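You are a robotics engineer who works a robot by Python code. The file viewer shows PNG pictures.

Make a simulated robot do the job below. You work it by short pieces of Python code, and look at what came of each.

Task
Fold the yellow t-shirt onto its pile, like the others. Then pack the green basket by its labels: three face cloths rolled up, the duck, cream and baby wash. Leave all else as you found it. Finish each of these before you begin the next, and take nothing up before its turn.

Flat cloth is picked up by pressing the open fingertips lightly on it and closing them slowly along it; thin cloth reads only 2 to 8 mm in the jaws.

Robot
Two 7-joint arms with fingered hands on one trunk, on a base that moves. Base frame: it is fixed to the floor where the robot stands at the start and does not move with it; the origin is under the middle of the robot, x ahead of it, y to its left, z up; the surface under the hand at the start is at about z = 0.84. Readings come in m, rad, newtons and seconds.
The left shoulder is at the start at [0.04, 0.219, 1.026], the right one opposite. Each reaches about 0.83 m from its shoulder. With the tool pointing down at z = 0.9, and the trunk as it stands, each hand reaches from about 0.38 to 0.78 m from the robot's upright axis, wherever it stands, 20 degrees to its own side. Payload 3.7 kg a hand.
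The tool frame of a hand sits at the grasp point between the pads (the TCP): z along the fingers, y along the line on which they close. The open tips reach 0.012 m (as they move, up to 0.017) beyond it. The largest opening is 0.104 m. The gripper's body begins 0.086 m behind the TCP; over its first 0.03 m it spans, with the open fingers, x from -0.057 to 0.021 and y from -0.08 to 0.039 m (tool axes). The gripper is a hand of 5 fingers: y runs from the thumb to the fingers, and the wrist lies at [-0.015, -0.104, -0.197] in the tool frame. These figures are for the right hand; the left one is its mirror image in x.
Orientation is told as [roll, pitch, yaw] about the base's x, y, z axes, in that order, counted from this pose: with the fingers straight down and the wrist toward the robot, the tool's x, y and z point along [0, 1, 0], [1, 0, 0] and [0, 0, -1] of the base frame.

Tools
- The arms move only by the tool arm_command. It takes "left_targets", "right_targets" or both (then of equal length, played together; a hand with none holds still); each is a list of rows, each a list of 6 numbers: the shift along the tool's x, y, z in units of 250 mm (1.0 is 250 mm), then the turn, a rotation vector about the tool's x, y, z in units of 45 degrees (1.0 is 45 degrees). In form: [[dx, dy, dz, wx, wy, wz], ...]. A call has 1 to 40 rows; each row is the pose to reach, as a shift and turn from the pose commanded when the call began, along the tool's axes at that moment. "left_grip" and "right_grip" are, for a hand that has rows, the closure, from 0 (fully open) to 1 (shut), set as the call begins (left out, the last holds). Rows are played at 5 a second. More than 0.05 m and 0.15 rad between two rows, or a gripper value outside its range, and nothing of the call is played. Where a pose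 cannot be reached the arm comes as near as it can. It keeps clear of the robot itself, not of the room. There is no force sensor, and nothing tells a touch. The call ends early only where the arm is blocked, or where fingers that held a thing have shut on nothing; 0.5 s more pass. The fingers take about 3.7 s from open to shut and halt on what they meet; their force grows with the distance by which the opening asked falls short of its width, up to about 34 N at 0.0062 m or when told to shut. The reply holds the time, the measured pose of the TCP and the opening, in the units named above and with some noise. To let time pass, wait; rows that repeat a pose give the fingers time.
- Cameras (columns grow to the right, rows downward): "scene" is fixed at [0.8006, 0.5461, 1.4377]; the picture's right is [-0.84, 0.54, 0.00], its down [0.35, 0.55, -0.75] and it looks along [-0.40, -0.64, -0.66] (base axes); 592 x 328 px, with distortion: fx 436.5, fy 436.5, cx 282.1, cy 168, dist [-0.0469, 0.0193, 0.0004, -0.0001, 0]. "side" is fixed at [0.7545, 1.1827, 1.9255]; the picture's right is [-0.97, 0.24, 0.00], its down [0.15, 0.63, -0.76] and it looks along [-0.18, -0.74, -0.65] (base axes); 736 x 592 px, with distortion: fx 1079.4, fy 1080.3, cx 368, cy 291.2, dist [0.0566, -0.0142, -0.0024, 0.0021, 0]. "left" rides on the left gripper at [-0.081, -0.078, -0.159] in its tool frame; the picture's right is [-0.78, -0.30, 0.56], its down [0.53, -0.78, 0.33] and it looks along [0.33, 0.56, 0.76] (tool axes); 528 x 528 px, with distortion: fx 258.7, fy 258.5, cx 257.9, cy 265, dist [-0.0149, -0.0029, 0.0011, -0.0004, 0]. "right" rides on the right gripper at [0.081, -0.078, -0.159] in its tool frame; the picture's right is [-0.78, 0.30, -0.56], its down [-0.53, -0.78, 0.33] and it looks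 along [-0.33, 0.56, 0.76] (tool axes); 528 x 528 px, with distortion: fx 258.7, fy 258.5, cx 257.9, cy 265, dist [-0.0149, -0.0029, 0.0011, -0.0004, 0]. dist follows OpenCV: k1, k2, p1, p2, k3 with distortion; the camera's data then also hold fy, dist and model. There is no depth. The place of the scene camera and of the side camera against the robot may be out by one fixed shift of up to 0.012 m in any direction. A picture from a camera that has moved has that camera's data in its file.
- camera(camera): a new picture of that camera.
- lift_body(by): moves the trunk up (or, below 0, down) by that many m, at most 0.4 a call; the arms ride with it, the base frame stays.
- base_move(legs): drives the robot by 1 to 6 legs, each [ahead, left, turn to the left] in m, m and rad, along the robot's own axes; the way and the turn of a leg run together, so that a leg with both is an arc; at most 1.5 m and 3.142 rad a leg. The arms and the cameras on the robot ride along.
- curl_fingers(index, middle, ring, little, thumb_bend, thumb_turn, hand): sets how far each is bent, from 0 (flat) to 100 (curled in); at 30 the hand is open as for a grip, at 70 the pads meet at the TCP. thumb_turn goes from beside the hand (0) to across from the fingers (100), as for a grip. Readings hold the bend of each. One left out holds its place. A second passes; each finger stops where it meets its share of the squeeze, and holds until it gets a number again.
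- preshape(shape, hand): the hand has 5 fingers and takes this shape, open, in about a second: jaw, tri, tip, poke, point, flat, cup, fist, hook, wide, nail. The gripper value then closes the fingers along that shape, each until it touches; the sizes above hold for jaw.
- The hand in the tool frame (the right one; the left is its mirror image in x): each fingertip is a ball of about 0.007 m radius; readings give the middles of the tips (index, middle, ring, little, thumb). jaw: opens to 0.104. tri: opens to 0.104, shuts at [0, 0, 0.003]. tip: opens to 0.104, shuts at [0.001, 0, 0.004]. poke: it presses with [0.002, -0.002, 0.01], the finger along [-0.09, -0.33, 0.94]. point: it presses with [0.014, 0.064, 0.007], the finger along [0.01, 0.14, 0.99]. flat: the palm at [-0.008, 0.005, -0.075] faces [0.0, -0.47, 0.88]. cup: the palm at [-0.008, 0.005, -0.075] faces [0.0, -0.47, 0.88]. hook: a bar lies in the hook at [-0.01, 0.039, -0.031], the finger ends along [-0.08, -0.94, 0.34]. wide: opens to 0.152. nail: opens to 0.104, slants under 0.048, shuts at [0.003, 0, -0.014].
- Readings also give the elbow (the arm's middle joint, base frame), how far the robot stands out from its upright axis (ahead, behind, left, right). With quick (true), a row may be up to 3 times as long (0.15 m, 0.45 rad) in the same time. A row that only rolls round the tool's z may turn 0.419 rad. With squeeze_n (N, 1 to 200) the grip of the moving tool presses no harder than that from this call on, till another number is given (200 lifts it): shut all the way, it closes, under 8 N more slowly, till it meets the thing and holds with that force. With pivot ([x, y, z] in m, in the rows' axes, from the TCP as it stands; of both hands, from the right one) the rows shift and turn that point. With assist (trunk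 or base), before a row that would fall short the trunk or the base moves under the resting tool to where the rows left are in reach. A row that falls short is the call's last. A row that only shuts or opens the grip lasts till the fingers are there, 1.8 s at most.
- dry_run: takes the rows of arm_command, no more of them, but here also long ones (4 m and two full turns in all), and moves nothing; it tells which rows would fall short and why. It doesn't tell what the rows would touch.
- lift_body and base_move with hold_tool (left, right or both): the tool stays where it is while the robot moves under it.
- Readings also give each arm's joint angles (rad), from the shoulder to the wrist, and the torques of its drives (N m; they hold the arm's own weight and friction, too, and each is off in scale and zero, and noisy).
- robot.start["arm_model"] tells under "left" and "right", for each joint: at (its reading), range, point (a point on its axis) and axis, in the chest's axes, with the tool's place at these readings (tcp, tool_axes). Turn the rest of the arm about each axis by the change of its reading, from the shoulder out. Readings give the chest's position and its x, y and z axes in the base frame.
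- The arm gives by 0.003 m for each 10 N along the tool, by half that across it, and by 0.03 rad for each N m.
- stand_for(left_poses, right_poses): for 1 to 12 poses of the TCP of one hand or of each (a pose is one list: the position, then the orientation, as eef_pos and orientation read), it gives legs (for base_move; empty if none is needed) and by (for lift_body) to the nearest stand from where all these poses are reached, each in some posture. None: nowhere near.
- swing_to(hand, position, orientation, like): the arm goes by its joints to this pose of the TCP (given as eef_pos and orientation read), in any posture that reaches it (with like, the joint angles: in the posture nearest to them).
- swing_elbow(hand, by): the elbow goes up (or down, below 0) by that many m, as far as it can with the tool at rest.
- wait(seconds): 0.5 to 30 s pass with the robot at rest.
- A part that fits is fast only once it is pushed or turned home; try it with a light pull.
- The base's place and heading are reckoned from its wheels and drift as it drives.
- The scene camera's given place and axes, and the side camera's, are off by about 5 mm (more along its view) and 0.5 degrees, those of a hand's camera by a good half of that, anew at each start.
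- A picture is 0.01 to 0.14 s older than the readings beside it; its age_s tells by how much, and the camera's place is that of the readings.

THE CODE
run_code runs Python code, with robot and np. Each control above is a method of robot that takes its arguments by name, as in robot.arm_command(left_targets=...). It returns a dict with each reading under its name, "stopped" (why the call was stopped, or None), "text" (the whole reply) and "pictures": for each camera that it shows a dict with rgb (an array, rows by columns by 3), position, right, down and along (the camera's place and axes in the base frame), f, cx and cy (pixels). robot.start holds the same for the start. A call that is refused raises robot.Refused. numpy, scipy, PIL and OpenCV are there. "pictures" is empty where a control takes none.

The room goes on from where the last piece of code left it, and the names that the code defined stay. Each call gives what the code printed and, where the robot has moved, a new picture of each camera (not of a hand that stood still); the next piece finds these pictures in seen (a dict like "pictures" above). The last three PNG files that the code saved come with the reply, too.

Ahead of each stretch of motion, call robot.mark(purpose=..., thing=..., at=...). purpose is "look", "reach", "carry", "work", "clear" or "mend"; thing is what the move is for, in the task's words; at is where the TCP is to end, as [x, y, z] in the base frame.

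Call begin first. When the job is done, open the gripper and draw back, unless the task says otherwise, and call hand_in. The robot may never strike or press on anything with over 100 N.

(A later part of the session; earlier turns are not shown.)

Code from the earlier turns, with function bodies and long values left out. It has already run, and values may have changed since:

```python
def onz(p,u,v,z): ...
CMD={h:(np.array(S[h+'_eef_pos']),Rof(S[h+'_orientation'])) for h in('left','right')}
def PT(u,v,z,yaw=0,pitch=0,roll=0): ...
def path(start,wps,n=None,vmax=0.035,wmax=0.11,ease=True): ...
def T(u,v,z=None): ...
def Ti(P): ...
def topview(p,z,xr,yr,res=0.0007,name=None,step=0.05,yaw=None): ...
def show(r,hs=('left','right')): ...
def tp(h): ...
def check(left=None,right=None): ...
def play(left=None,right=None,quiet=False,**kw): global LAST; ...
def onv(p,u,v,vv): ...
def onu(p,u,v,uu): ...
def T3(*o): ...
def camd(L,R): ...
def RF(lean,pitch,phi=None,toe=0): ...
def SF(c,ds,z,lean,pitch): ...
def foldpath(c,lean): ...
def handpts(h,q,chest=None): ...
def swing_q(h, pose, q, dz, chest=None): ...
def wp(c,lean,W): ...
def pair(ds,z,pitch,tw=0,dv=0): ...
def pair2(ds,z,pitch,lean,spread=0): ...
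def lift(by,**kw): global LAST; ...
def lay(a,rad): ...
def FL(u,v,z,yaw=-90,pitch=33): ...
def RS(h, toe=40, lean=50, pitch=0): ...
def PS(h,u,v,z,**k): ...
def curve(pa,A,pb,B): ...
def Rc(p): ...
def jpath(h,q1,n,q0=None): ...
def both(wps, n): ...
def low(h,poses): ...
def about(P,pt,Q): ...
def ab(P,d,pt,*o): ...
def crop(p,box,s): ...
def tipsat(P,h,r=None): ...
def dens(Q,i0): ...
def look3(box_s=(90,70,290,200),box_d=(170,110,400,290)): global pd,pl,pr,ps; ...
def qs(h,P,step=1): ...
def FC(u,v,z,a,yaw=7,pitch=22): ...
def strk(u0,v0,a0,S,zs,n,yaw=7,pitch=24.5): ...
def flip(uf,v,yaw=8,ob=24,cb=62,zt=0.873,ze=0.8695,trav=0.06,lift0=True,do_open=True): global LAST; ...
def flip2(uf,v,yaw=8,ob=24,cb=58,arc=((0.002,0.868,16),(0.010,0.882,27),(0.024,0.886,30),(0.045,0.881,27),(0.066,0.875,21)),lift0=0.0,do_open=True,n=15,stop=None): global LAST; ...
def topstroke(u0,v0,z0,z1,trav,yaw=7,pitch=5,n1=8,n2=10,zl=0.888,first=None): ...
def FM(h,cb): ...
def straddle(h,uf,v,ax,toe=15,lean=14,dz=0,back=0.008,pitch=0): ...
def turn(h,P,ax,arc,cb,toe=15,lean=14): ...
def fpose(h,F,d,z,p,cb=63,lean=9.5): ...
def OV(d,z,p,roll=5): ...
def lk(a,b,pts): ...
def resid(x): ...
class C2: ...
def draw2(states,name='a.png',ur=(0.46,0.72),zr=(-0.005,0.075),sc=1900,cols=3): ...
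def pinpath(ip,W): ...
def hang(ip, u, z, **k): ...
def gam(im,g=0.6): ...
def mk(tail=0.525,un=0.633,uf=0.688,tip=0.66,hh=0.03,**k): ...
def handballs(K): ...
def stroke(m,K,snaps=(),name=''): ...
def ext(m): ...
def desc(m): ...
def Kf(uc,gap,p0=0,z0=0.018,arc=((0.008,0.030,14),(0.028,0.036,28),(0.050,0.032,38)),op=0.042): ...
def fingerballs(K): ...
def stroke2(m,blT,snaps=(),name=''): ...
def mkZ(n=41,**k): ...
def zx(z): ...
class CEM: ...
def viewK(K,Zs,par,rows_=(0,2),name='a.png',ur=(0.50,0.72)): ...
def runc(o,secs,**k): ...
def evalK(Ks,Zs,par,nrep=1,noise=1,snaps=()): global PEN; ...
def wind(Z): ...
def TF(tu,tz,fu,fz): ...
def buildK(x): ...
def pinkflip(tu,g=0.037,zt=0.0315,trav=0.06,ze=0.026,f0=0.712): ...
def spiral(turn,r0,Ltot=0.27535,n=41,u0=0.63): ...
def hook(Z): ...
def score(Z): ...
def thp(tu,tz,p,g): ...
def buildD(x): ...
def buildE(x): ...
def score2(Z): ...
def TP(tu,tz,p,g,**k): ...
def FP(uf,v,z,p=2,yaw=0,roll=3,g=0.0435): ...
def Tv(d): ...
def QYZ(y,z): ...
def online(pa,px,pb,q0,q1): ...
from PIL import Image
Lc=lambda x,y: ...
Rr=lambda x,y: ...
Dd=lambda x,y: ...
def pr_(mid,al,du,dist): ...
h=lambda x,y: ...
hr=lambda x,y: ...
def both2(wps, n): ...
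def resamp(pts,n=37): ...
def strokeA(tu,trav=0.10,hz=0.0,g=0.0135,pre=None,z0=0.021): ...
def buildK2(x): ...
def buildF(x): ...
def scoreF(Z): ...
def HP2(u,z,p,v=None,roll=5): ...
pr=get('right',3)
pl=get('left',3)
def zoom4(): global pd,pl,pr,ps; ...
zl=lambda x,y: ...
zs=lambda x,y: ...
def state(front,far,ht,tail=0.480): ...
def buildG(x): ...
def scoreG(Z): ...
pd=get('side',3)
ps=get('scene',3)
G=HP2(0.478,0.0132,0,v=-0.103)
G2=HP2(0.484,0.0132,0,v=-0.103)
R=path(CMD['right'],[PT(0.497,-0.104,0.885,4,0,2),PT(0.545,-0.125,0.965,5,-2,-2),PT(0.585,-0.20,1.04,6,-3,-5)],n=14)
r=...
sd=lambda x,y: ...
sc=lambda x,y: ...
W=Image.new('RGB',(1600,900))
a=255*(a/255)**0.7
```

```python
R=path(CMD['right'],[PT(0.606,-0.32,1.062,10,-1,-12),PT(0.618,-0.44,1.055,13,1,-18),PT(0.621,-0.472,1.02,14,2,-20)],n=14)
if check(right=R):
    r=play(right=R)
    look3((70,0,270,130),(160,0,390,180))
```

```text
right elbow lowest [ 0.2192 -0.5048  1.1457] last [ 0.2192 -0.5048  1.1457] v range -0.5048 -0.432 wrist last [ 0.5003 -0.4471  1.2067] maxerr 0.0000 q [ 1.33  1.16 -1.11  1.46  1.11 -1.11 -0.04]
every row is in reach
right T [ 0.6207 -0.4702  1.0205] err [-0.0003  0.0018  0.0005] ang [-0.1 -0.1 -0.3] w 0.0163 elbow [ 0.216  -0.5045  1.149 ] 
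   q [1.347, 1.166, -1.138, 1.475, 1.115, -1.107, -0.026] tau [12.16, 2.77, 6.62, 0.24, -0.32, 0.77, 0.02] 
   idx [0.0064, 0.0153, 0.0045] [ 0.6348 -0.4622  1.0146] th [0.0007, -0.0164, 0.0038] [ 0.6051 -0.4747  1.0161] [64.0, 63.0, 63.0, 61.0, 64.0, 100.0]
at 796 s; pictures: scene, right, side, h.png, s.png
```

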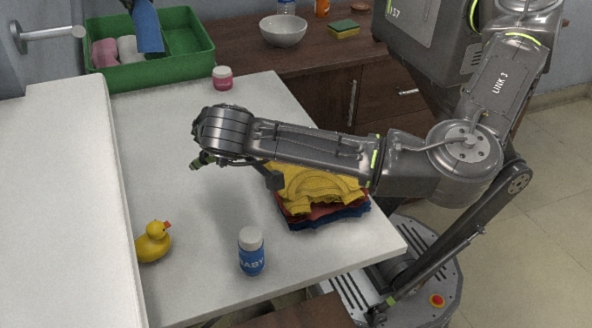

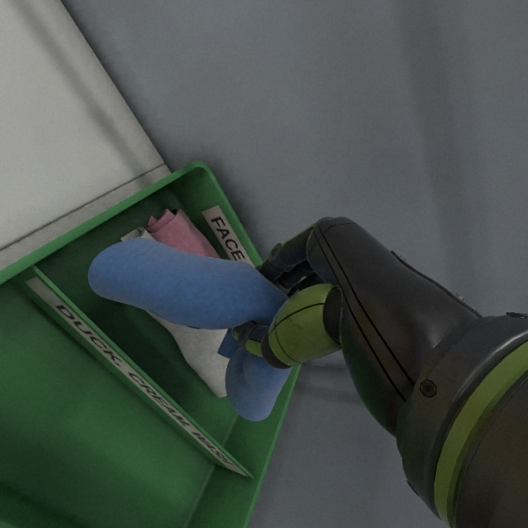

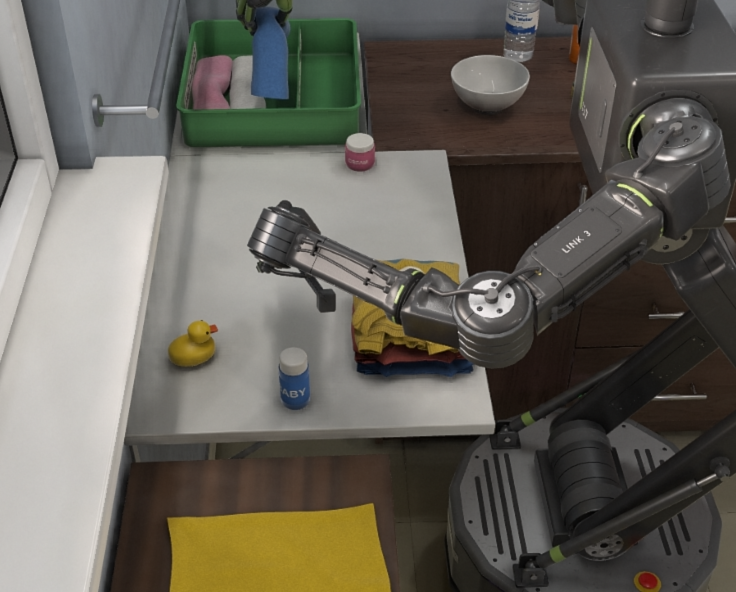

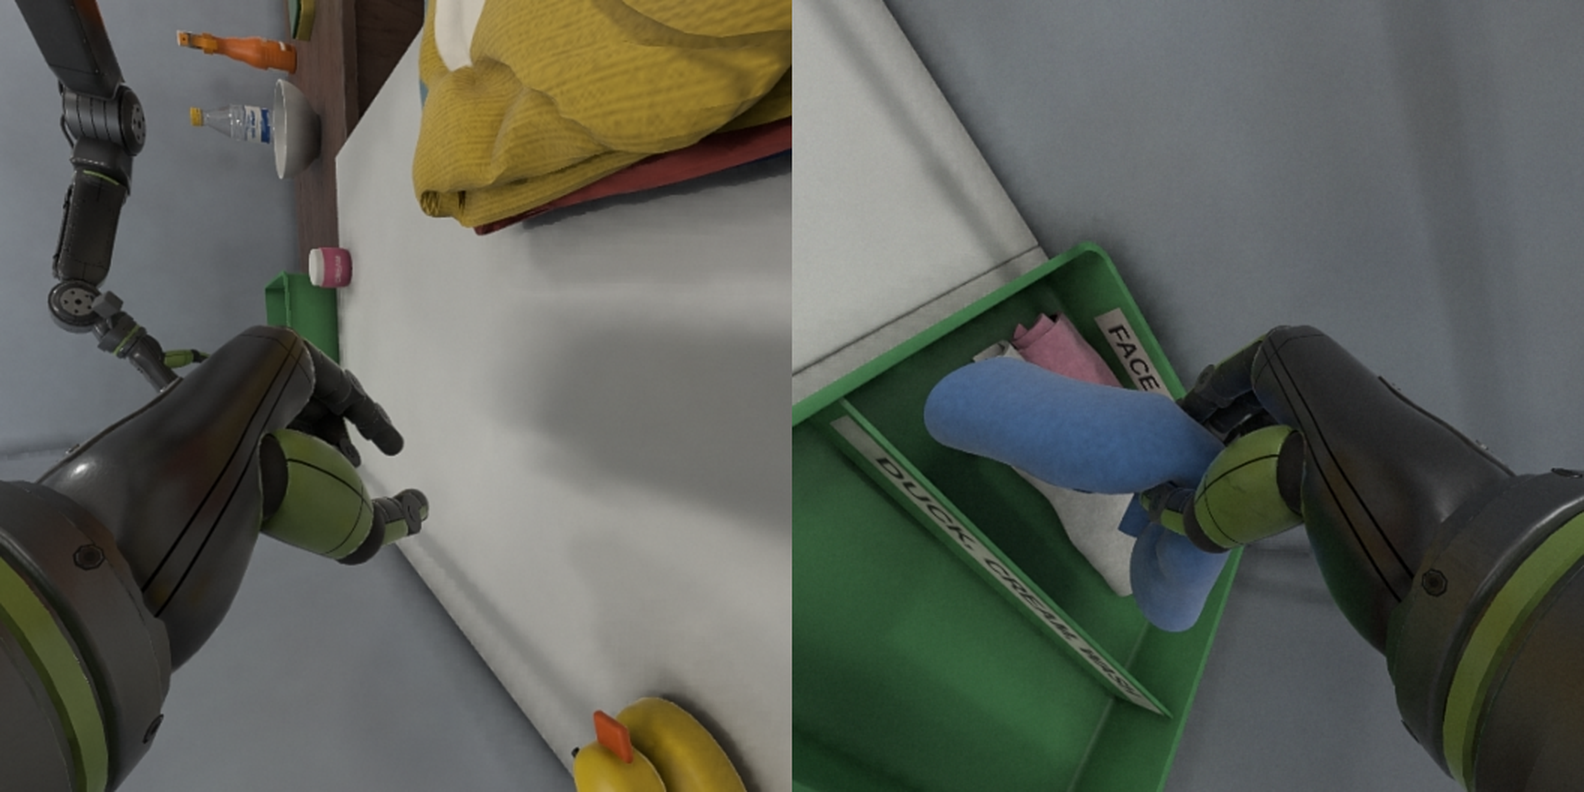

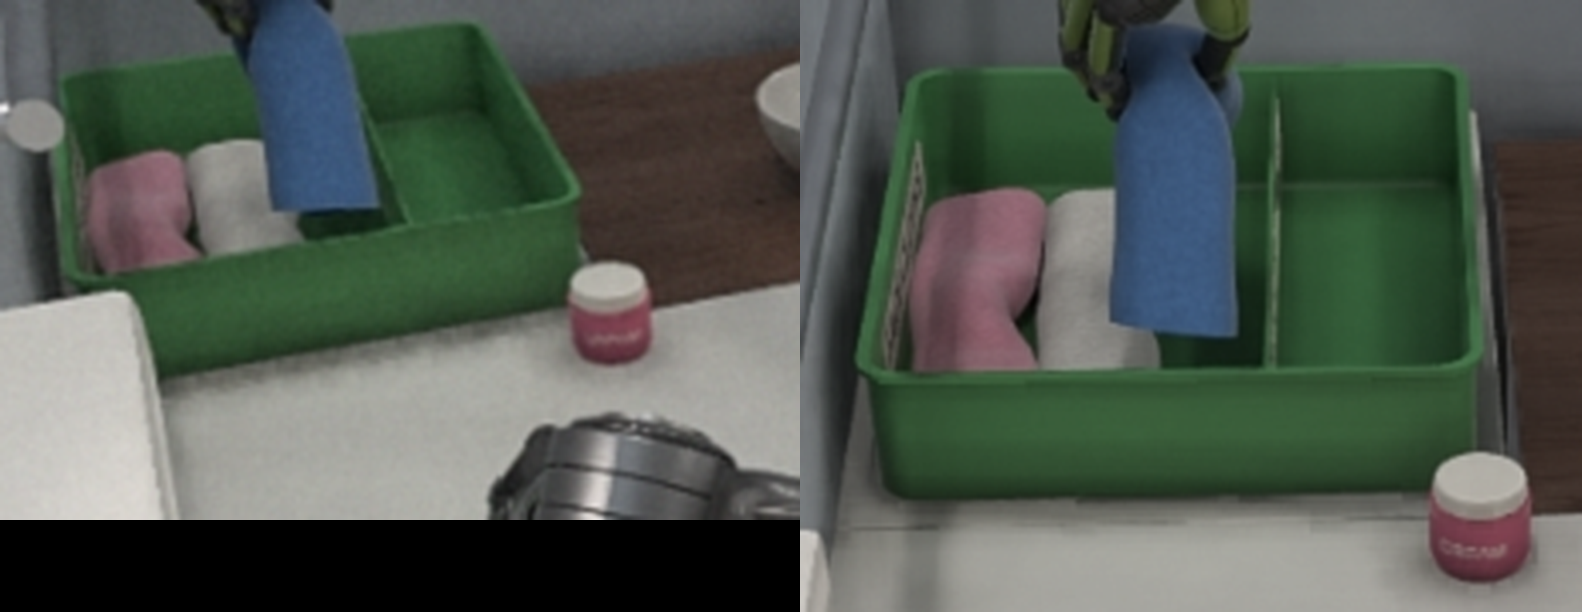

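```python
sd=lambda x,y:(160+(x-800)/3.4,y/3.4); sc=lambda x,y:(70+x/4,y/4)
print('left end, wall corner',T3((pd,*sd(1111,321)),(ps,*sc(272,210))),'robot corner',T3((pd,*sd(1237,336)),(ps,*sc(377,207))))
print('right end', T3((pd,*sd(1242,95)),(pr,*hr(1165,630))))
print('divider top', T3((pd,*sd(1276,85)),(pr,*hr(1171,716)),(ps,*sc(335,60))), Ti(onz(pr,*hr(843,398),0.905)),Ti(onz(pr,*hr(1171,716),0.905)))
print('divider foot', Ti(onz(pr,*hr(1112,697),0.842)),Ti(onz(pr,*hr(960,560),0.842)))
print('white near side',[Ti(onz(pr,*hr(*q),0.858)) for q in [(1015,470),(1050,505),(1075,548),(1110,590)]])
print('white left end',Ti(onz(pr,*hr(975,357),0.858)),Ti(onz(pr,*hr(1005,342),0.865)))
print('left rim',[Ti(onz(pr,*hr(*q),0.92)) for q in [(800,418),(900,362),(1000,305)]])
print('right rim',[Ti(onz(pr,*hr(*q),0.92)) for q in [(1163,780),(1195,670),(1225,590)]])
for q in [(1120,530),(1135,500)]:
    print([onu(pr,*hr(*q),uu) for uu in (0.62,0.64,0.66)])
```

```text
left end, wall corner (array([ 0.6524, -0.4169,  0.9168]), [0.0003, 0.0003]) robot corner (array([ 0.5857, -0.4128,  0.9089]), [0.0005, 0.0005])
right end (array([ 0.5845, -0.5787,  0.9659]), [0.003, 0.003])
divider top (array([ 0.5705, -0.7304,  0.8904]), [0.0033, 0.0022, 0.002]) [ 0.5732 -0.3674  0.905 ] [ 0.5689 -0.7092  0.905 ]
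divider foot [ 0.5642 -0.7025  0.842 ] [ 0.5678 -0.4973  0.842 ]
white near side [array([ 0.6327, -0.4755,  0.858 ]), array([ 0.6348, -0.5185,  0.858 ]), array([ 0.6259, -0.5633,  0.858 ]), array([ 0.6232, -0.6219,  0.858 ])]
white left end [ 0.6669 -0.3918  0.858 ] [ 0.6907 -0.3948  0.865 ]
left rim [array([ 0.5523, -0.3649,  0.92  ]), array([ 0.5986, -0.367 ,  0.92  ]), array([ 0.6678, -0.369 ,  0.92  ])]
right rim [array([ 0.5296, -0.705 ,  0.92  ]), array([ 0.604 , -0.6985,  0.92  ]), array([ 0.6815, -0.7041,  0.92  ])]
[array([ 0.62  , -0.5253,  0.9443]), array([ 0.64  , -0.5541,  0.9091]), array([ 0.66 , -0.583,  0.874])]
[array([ 0.62  , -0.4951,  0.9789]), array([ 0.64  , -0.5186,  0.9499]), array([ 0.66  , -0.5421,  0.9209])]
at 796 s; pictures: none, as the robot has not moved
```

```python
R=path(CMD['right'],[PT(0.613,-0.458,0.985,17,0,-21),PT(0.611,-0.462,0.952,17,-1,-21),PT(0.610,-0.495,0.932,16,-3,-19)],n=11)
if check(right=R):
    r=play(right=R)
    look3((70,0,270,130),(160,0,390,180))
    crop(pr,(60,200,340,460),4).save('a.png')
```

```text
right elbow lowest [ 0.214  -0.5058  1.1272] last [ 0.214  -0.5058  1.1272] v range -0.5071 -0.5058 wrist last [ 0.5055 -0.4729  1.1286] maxerr 0.0000 q [ 1.21  1.16 -1.2   1.37  1.17 -0.96 -0.14]
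every row is in reach
right T [ 0.6106 -0.4937  0.9329] err [0.0006 0.0013 0.0009] ang [-0.3 -0.1  0. ] w 0.0163 elbow [ 0.2109 -0.5045  1.1268] 
   q [1.196, 1.166, -1.168, 1.379, 1.159, -0.969, -0.136] tau [11.55, 5.43, 6.29, 1.06, -0.3, 0.87, 0.12] 
   idx [0.0064, 0.0153, 0.0045] [ 0.6237 -0.4852  0.9258] th [0.0007, -0.0164, 0.0038] [ 0.5948 -0.4989  0.9299] [64.0, 63.0, 63.0, 61.0, 64.0, 100.0]
at 799 s; pictures: scene, right, side, h.png, s.png, a.png
```

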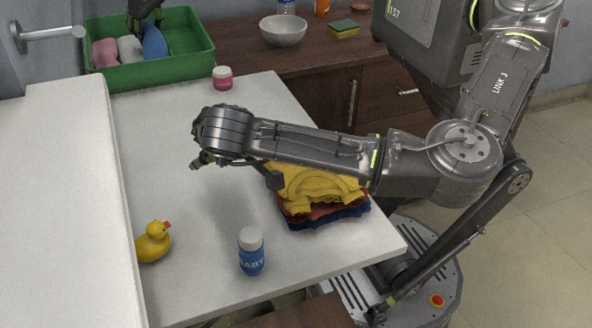

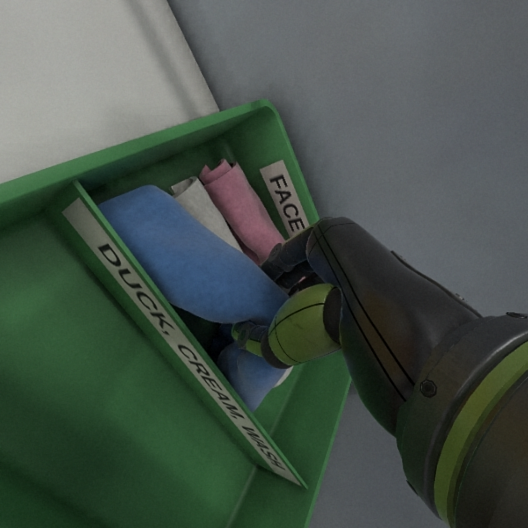

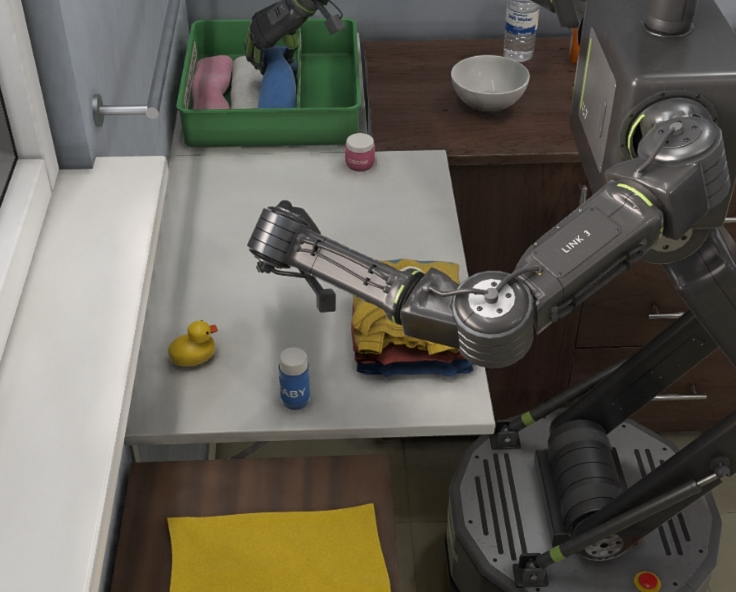

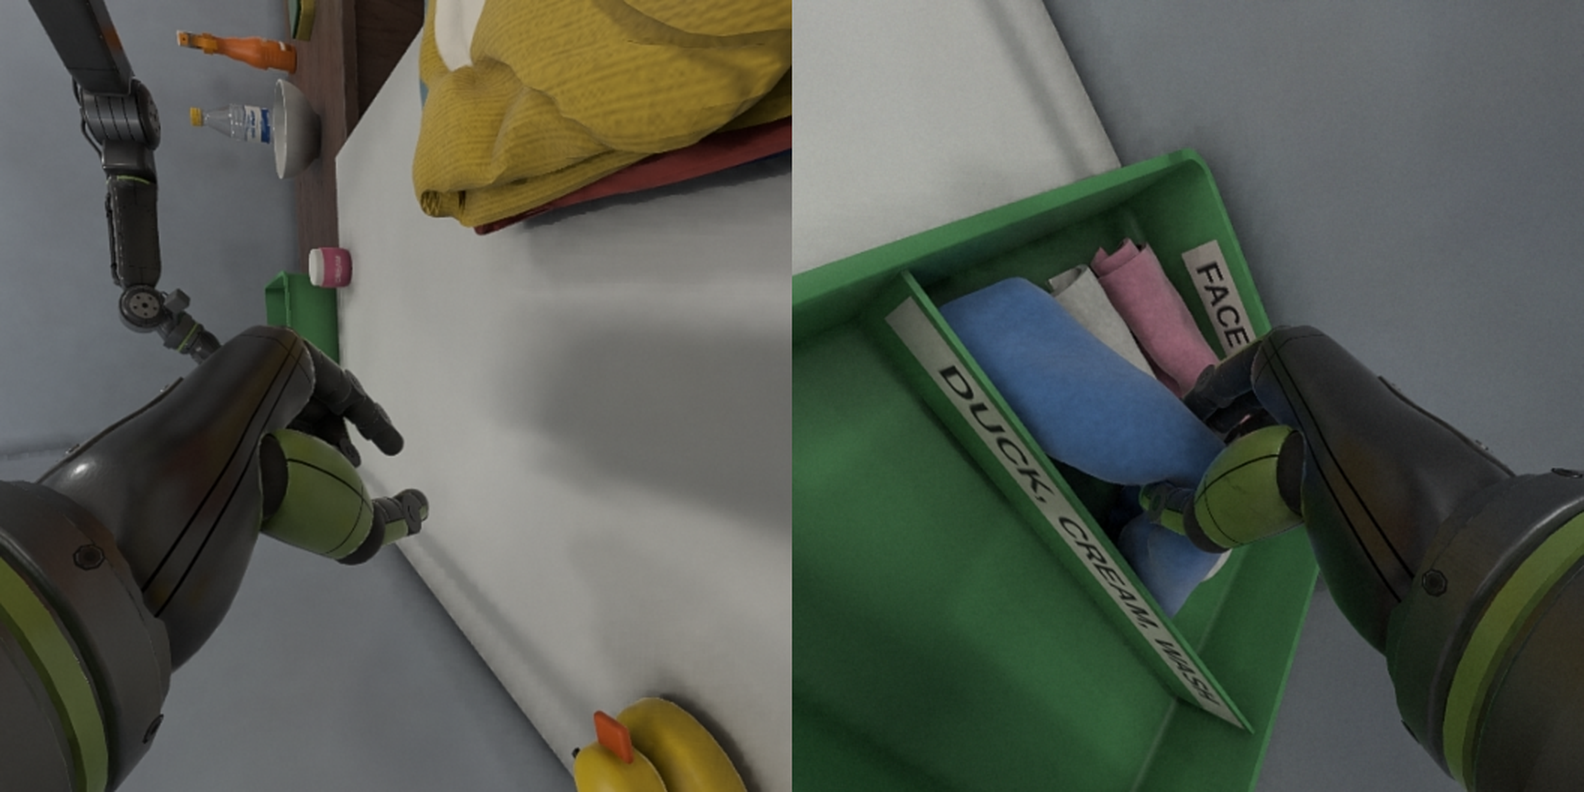

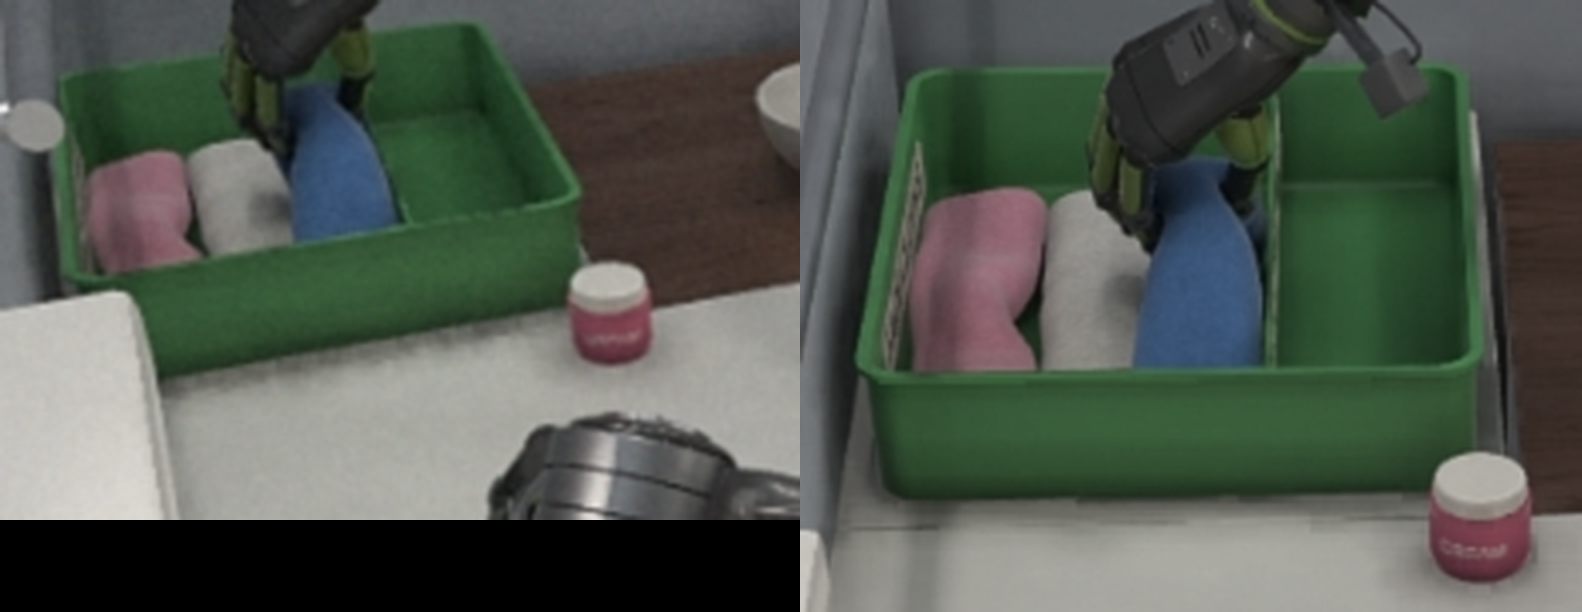

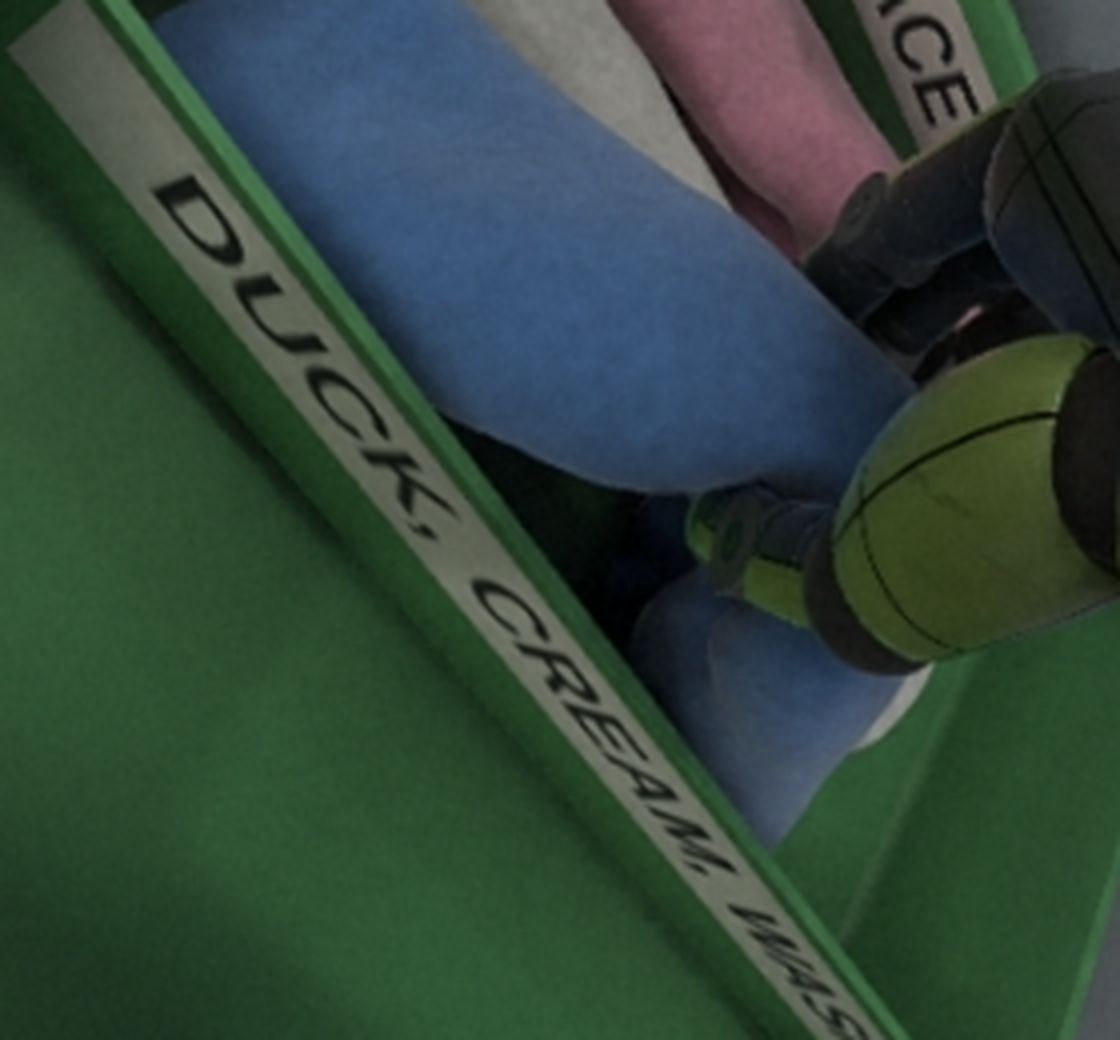

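```python
ca=lambda x,y:(60+x/4,200+y/4)
for q in [(775,848),(850,752),(640,640),(715,640),(910,675)]:
    print(q,[Ti(onz(pr,*ca(*q),z)).round(3).tolist() for z in (0.85,0.87,0.89,0.91)])
print('left end',[Ti(onz(pr,*hr(*q),0.865)).round(3).tolist() for q in [(945,305),(990,283),(1025,279),(1050,295)]])
print(Ti(pr['position']))
W=Image.new('RGB',(1600,800)); W.paste(crop(pd,(240,25,320,105),10),(0,0)); W.paste(crop(ps,(120,0,190,70),11.4),(800,0))
a=np.array(W).astype(float); a=255*(a/255)**0.6; Image.fromarray(a.astype(np.uint8)).save('a.png')
a=np.array(crop(pr,(190,300,320,430),8)).astype(float); a=255*(a/255)**0.5; Image.fromarray(a.astype(np.uint8)).save('b.png')
```

```text
(775, 848) [[0.6, -0.648, 0.85], [0.591, -0.624, 0.87], [0.582, -0.6, 0.89], [0.573, -0.575, 0.91]]
(850, 752) [[0.639, -0.66, 0.85], [0.626, -0.634, 0.87], [0.614, -0.609, 0.89], [0.601, -0.583, 0.91]]
(640, 640) [[0.605, -0.562, 0.85], [0.596, -0.546, 0.87], [0.586, -0.53, 0.89], [0.577, -0.513, 0.91]]
(715, 640) [[0.623, -0.584, 0.85], [0.612, -0.566, 0.87], [0.601, -0.548, 0.89], [0.589, -0.529, 0.91]]
(910, 675) [[0.677, -0.67, 0.85], [0.661, -0.644, 0.87], [0.644, -0.618, 0.89], [0.628, -0.591, 0.91]]
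left end [[0.598, -0.38, 0.865], [0.624, -0.38, 0.865], [0.644, -0.386, 0.865], [0.653, -0.4, 0.865]]
[ 0.5041 -0.3901  1.0624]
at 799 s; pictures: a.png, b.png
```

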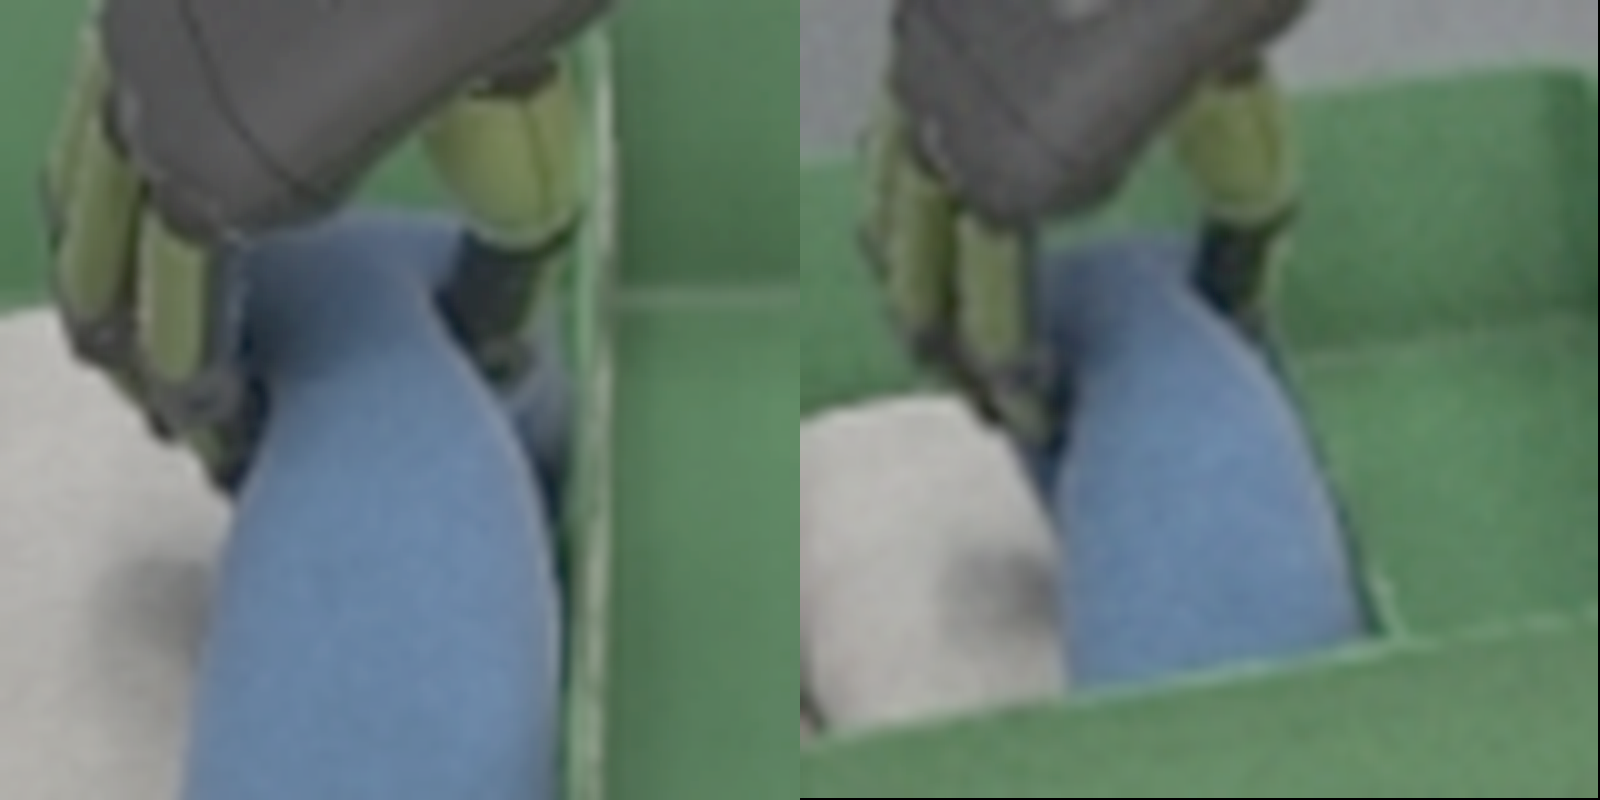

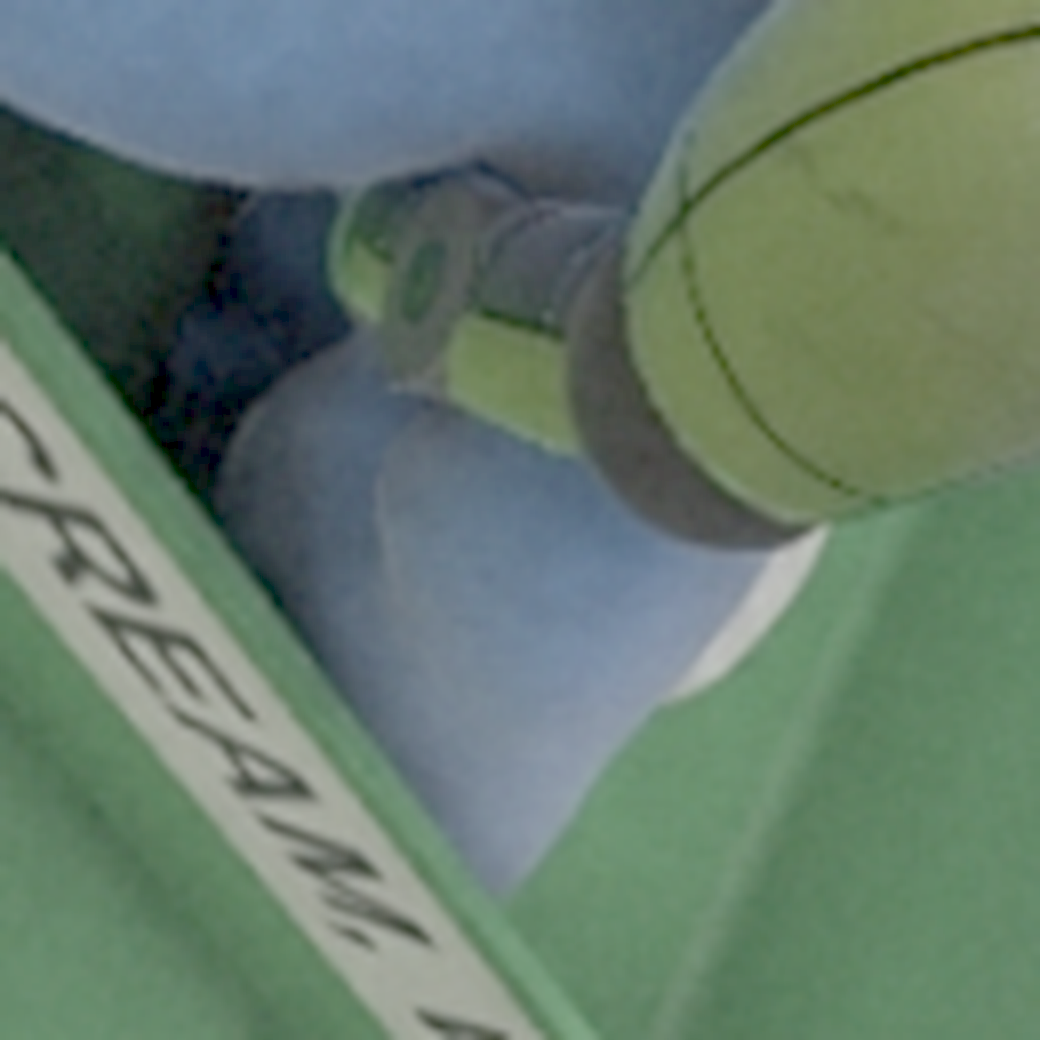

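```python
R=path(CMD['right'],[PT(0.6105,-0.517,0.917,14,-5,-17),PT(0.6105,-0.524,0.898,10,-8,-13),PT(0.61,-0.524,0.882,7,-10,-9)],n=9)
if check(right=R):
    r=play(right=R)
    print(tipsat(CMD['right'],'right'))
    look3((70,0,270,130),(160,0,390,180))
```

```text
right elbow lowest [ 0.2488 -0.483   1.1104] last [ 0.2488 -0.483   1.1104] v range -0.5045 -0.483 wrist last [ 0.5399 -0.5164  1.0943] maxerr 0.0000 q [ 1.19  1.02 -1.17  1.01  1.31 -1.04 -0.22]
every row is in reach
right T [ 0.6102 -0.5223  0.883 ] err [0.0002 0.0017 0.001 ] ang [-0.2 -0.1  0. ] w 0.0163 elbow [ 0.2452 -0.4823  1.1149] 
   q [1.196, 1.031, -1.183, 1.023, 1.314, -1.031, -0.208] tau [12.66, 5.58, 4.75, 1.02, 0.02, 0.58, 0.13] 
   idx [0.0064, 0.0153, 0.0045] [ 0.6236 -0.515   0.875 ] th [0.0003, -0.0156, 0.002] [ 0.5946 -0.5242  0.8837] [64.0, 63.0, 63.0, 61.0, 64.0, 100.0]
[[ 0.6233 -0.5167  0.874 ]
 [ 0.6256 -0.5343  0.8762]
 [ 0.6314 -0.5491  0.8838]
 [ 0.6384 -0.5616  0.8964]
 [ 0.5944 -0.5259  0.8827]]
at 801 s; pictures: scene, right, side, h.png, s.png
```

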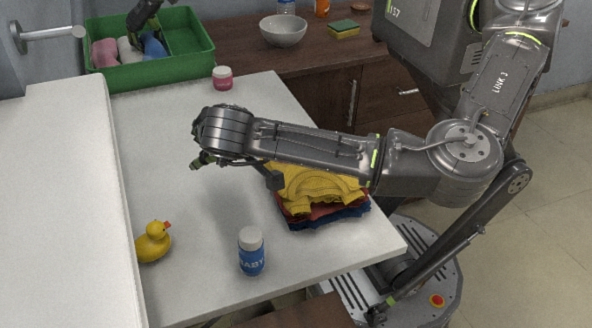

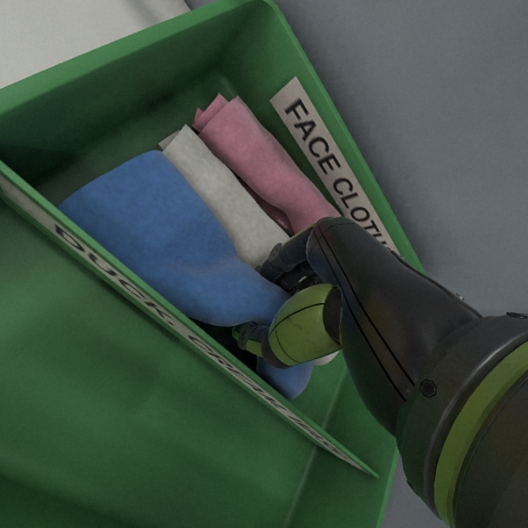

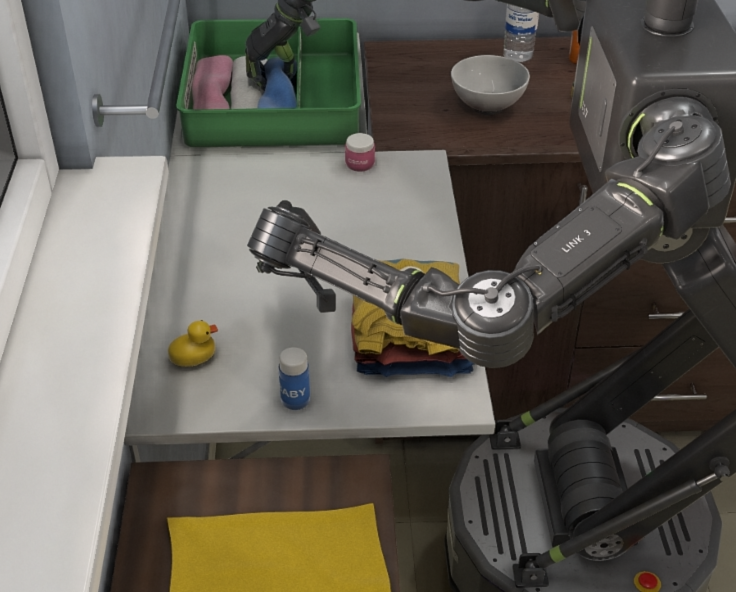

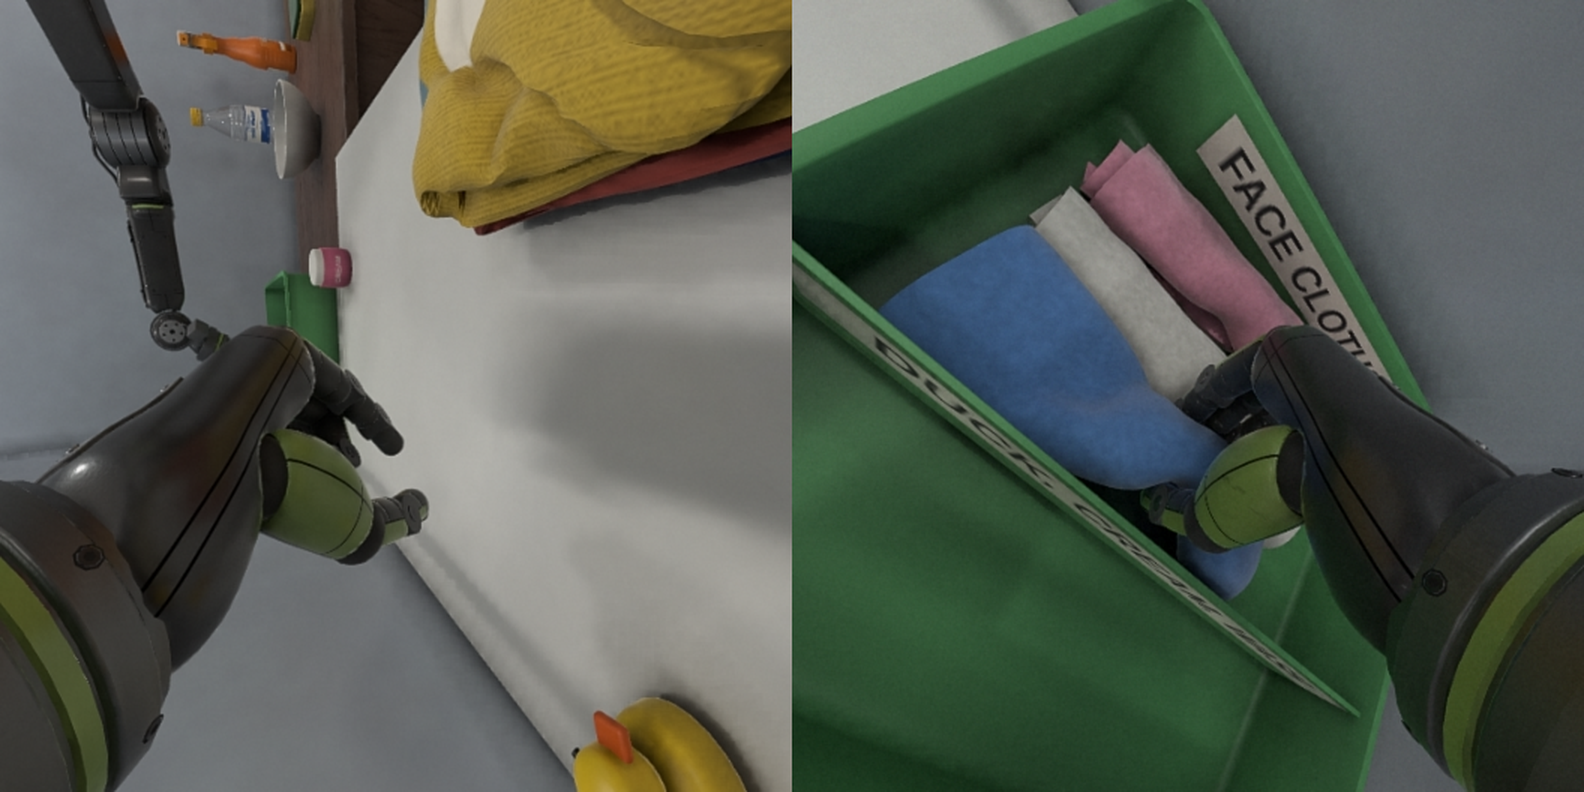

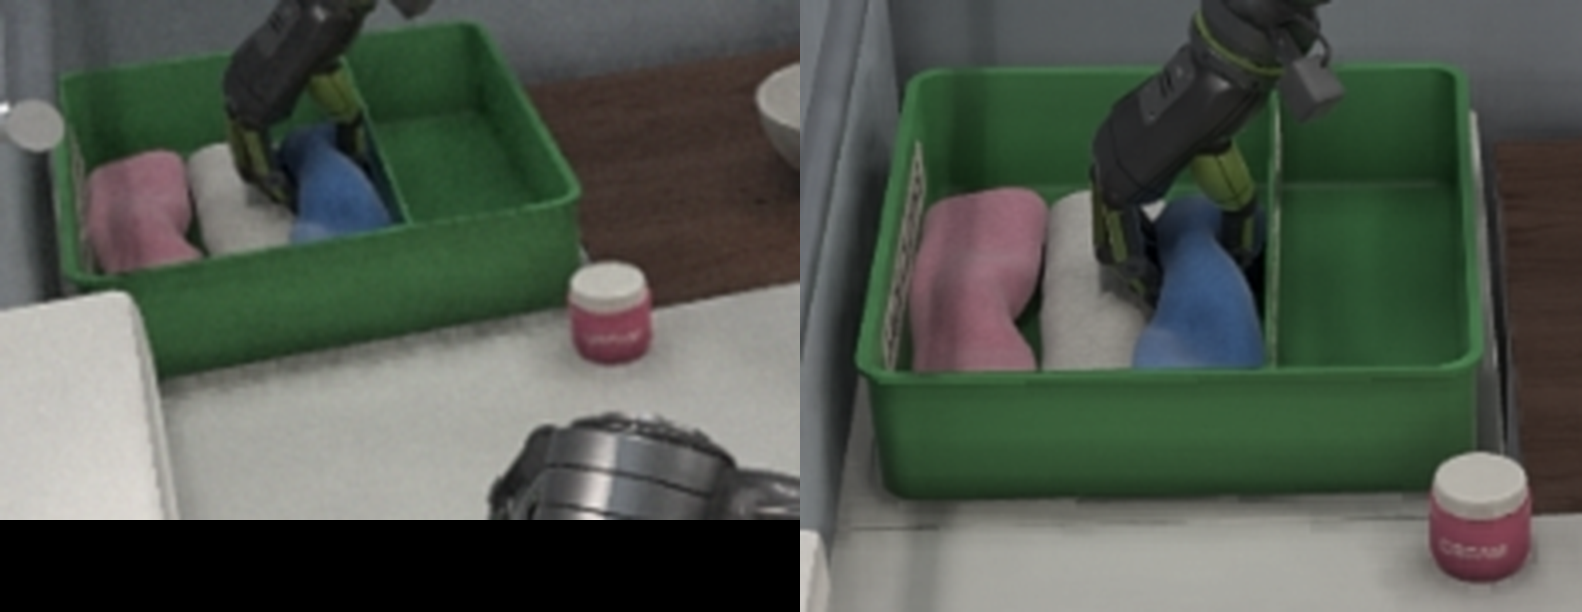

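```python
robot.mark(purpose='clear',thing='blue face cloth',at=list(T(0.62,-0.49,0.99)))
R=path(CMD['right'],[PT(0.6195,-0.524,0.889,7,-10,-9)],n=5,ease=False)
R+=path(R[-1],[PT(0.619,-0.522,0.93,7,-10,-9),PT(0.617,-0.49,0.99,9,-4,-7)],n=8)
if check(right=R):
    r=play(right=R,right_grip=0.55)
    look3((70,0,270,130),(160,0,390,180))
    topview(pr,0.87,(0.52,0.80),(-0.72,-0.34),res=0.0004,name='t.png')
```

```text
right elbow lowest [ 0.251  -0.4817  1.1132] last [ 0.2371 -0.4956  1.1442] v range -0.4956 -0.4765 wrist last [ 0.5262 -0.4951  1.1944] maxerr 0.0000 q [ 1.35  1.09 -1.13  1.2   1.33 -1.17 -0.13]
every row is in reach
right T [ 0.6165 -0.4883  0.9913] err [-0.0005  0.0017  0.0013] ang [0. 0. 0.] w 0.0477 elbow [ 0.2339 -0.4936  1.1429] 
   q [1.326, 1.096, -1.093, 1.213, 1.314, -1.187, -0.124] tau [11.77, 2.71, 5.7, 0.8, 0.09, 0.84, 0.03] 
   idx [0.0058, 0.0314, 0.0037] [ 0.6463 -0.4782  0.9847] th [-0.0003, -0.032, 0.0031] [ 0.5848 -0.494   0.9905] [52.0, 52.0, 52.0, 52.0, 52.0, 100.0]
at 804 s; pictures: scene, right, side, h.png, s.png, t.png
```

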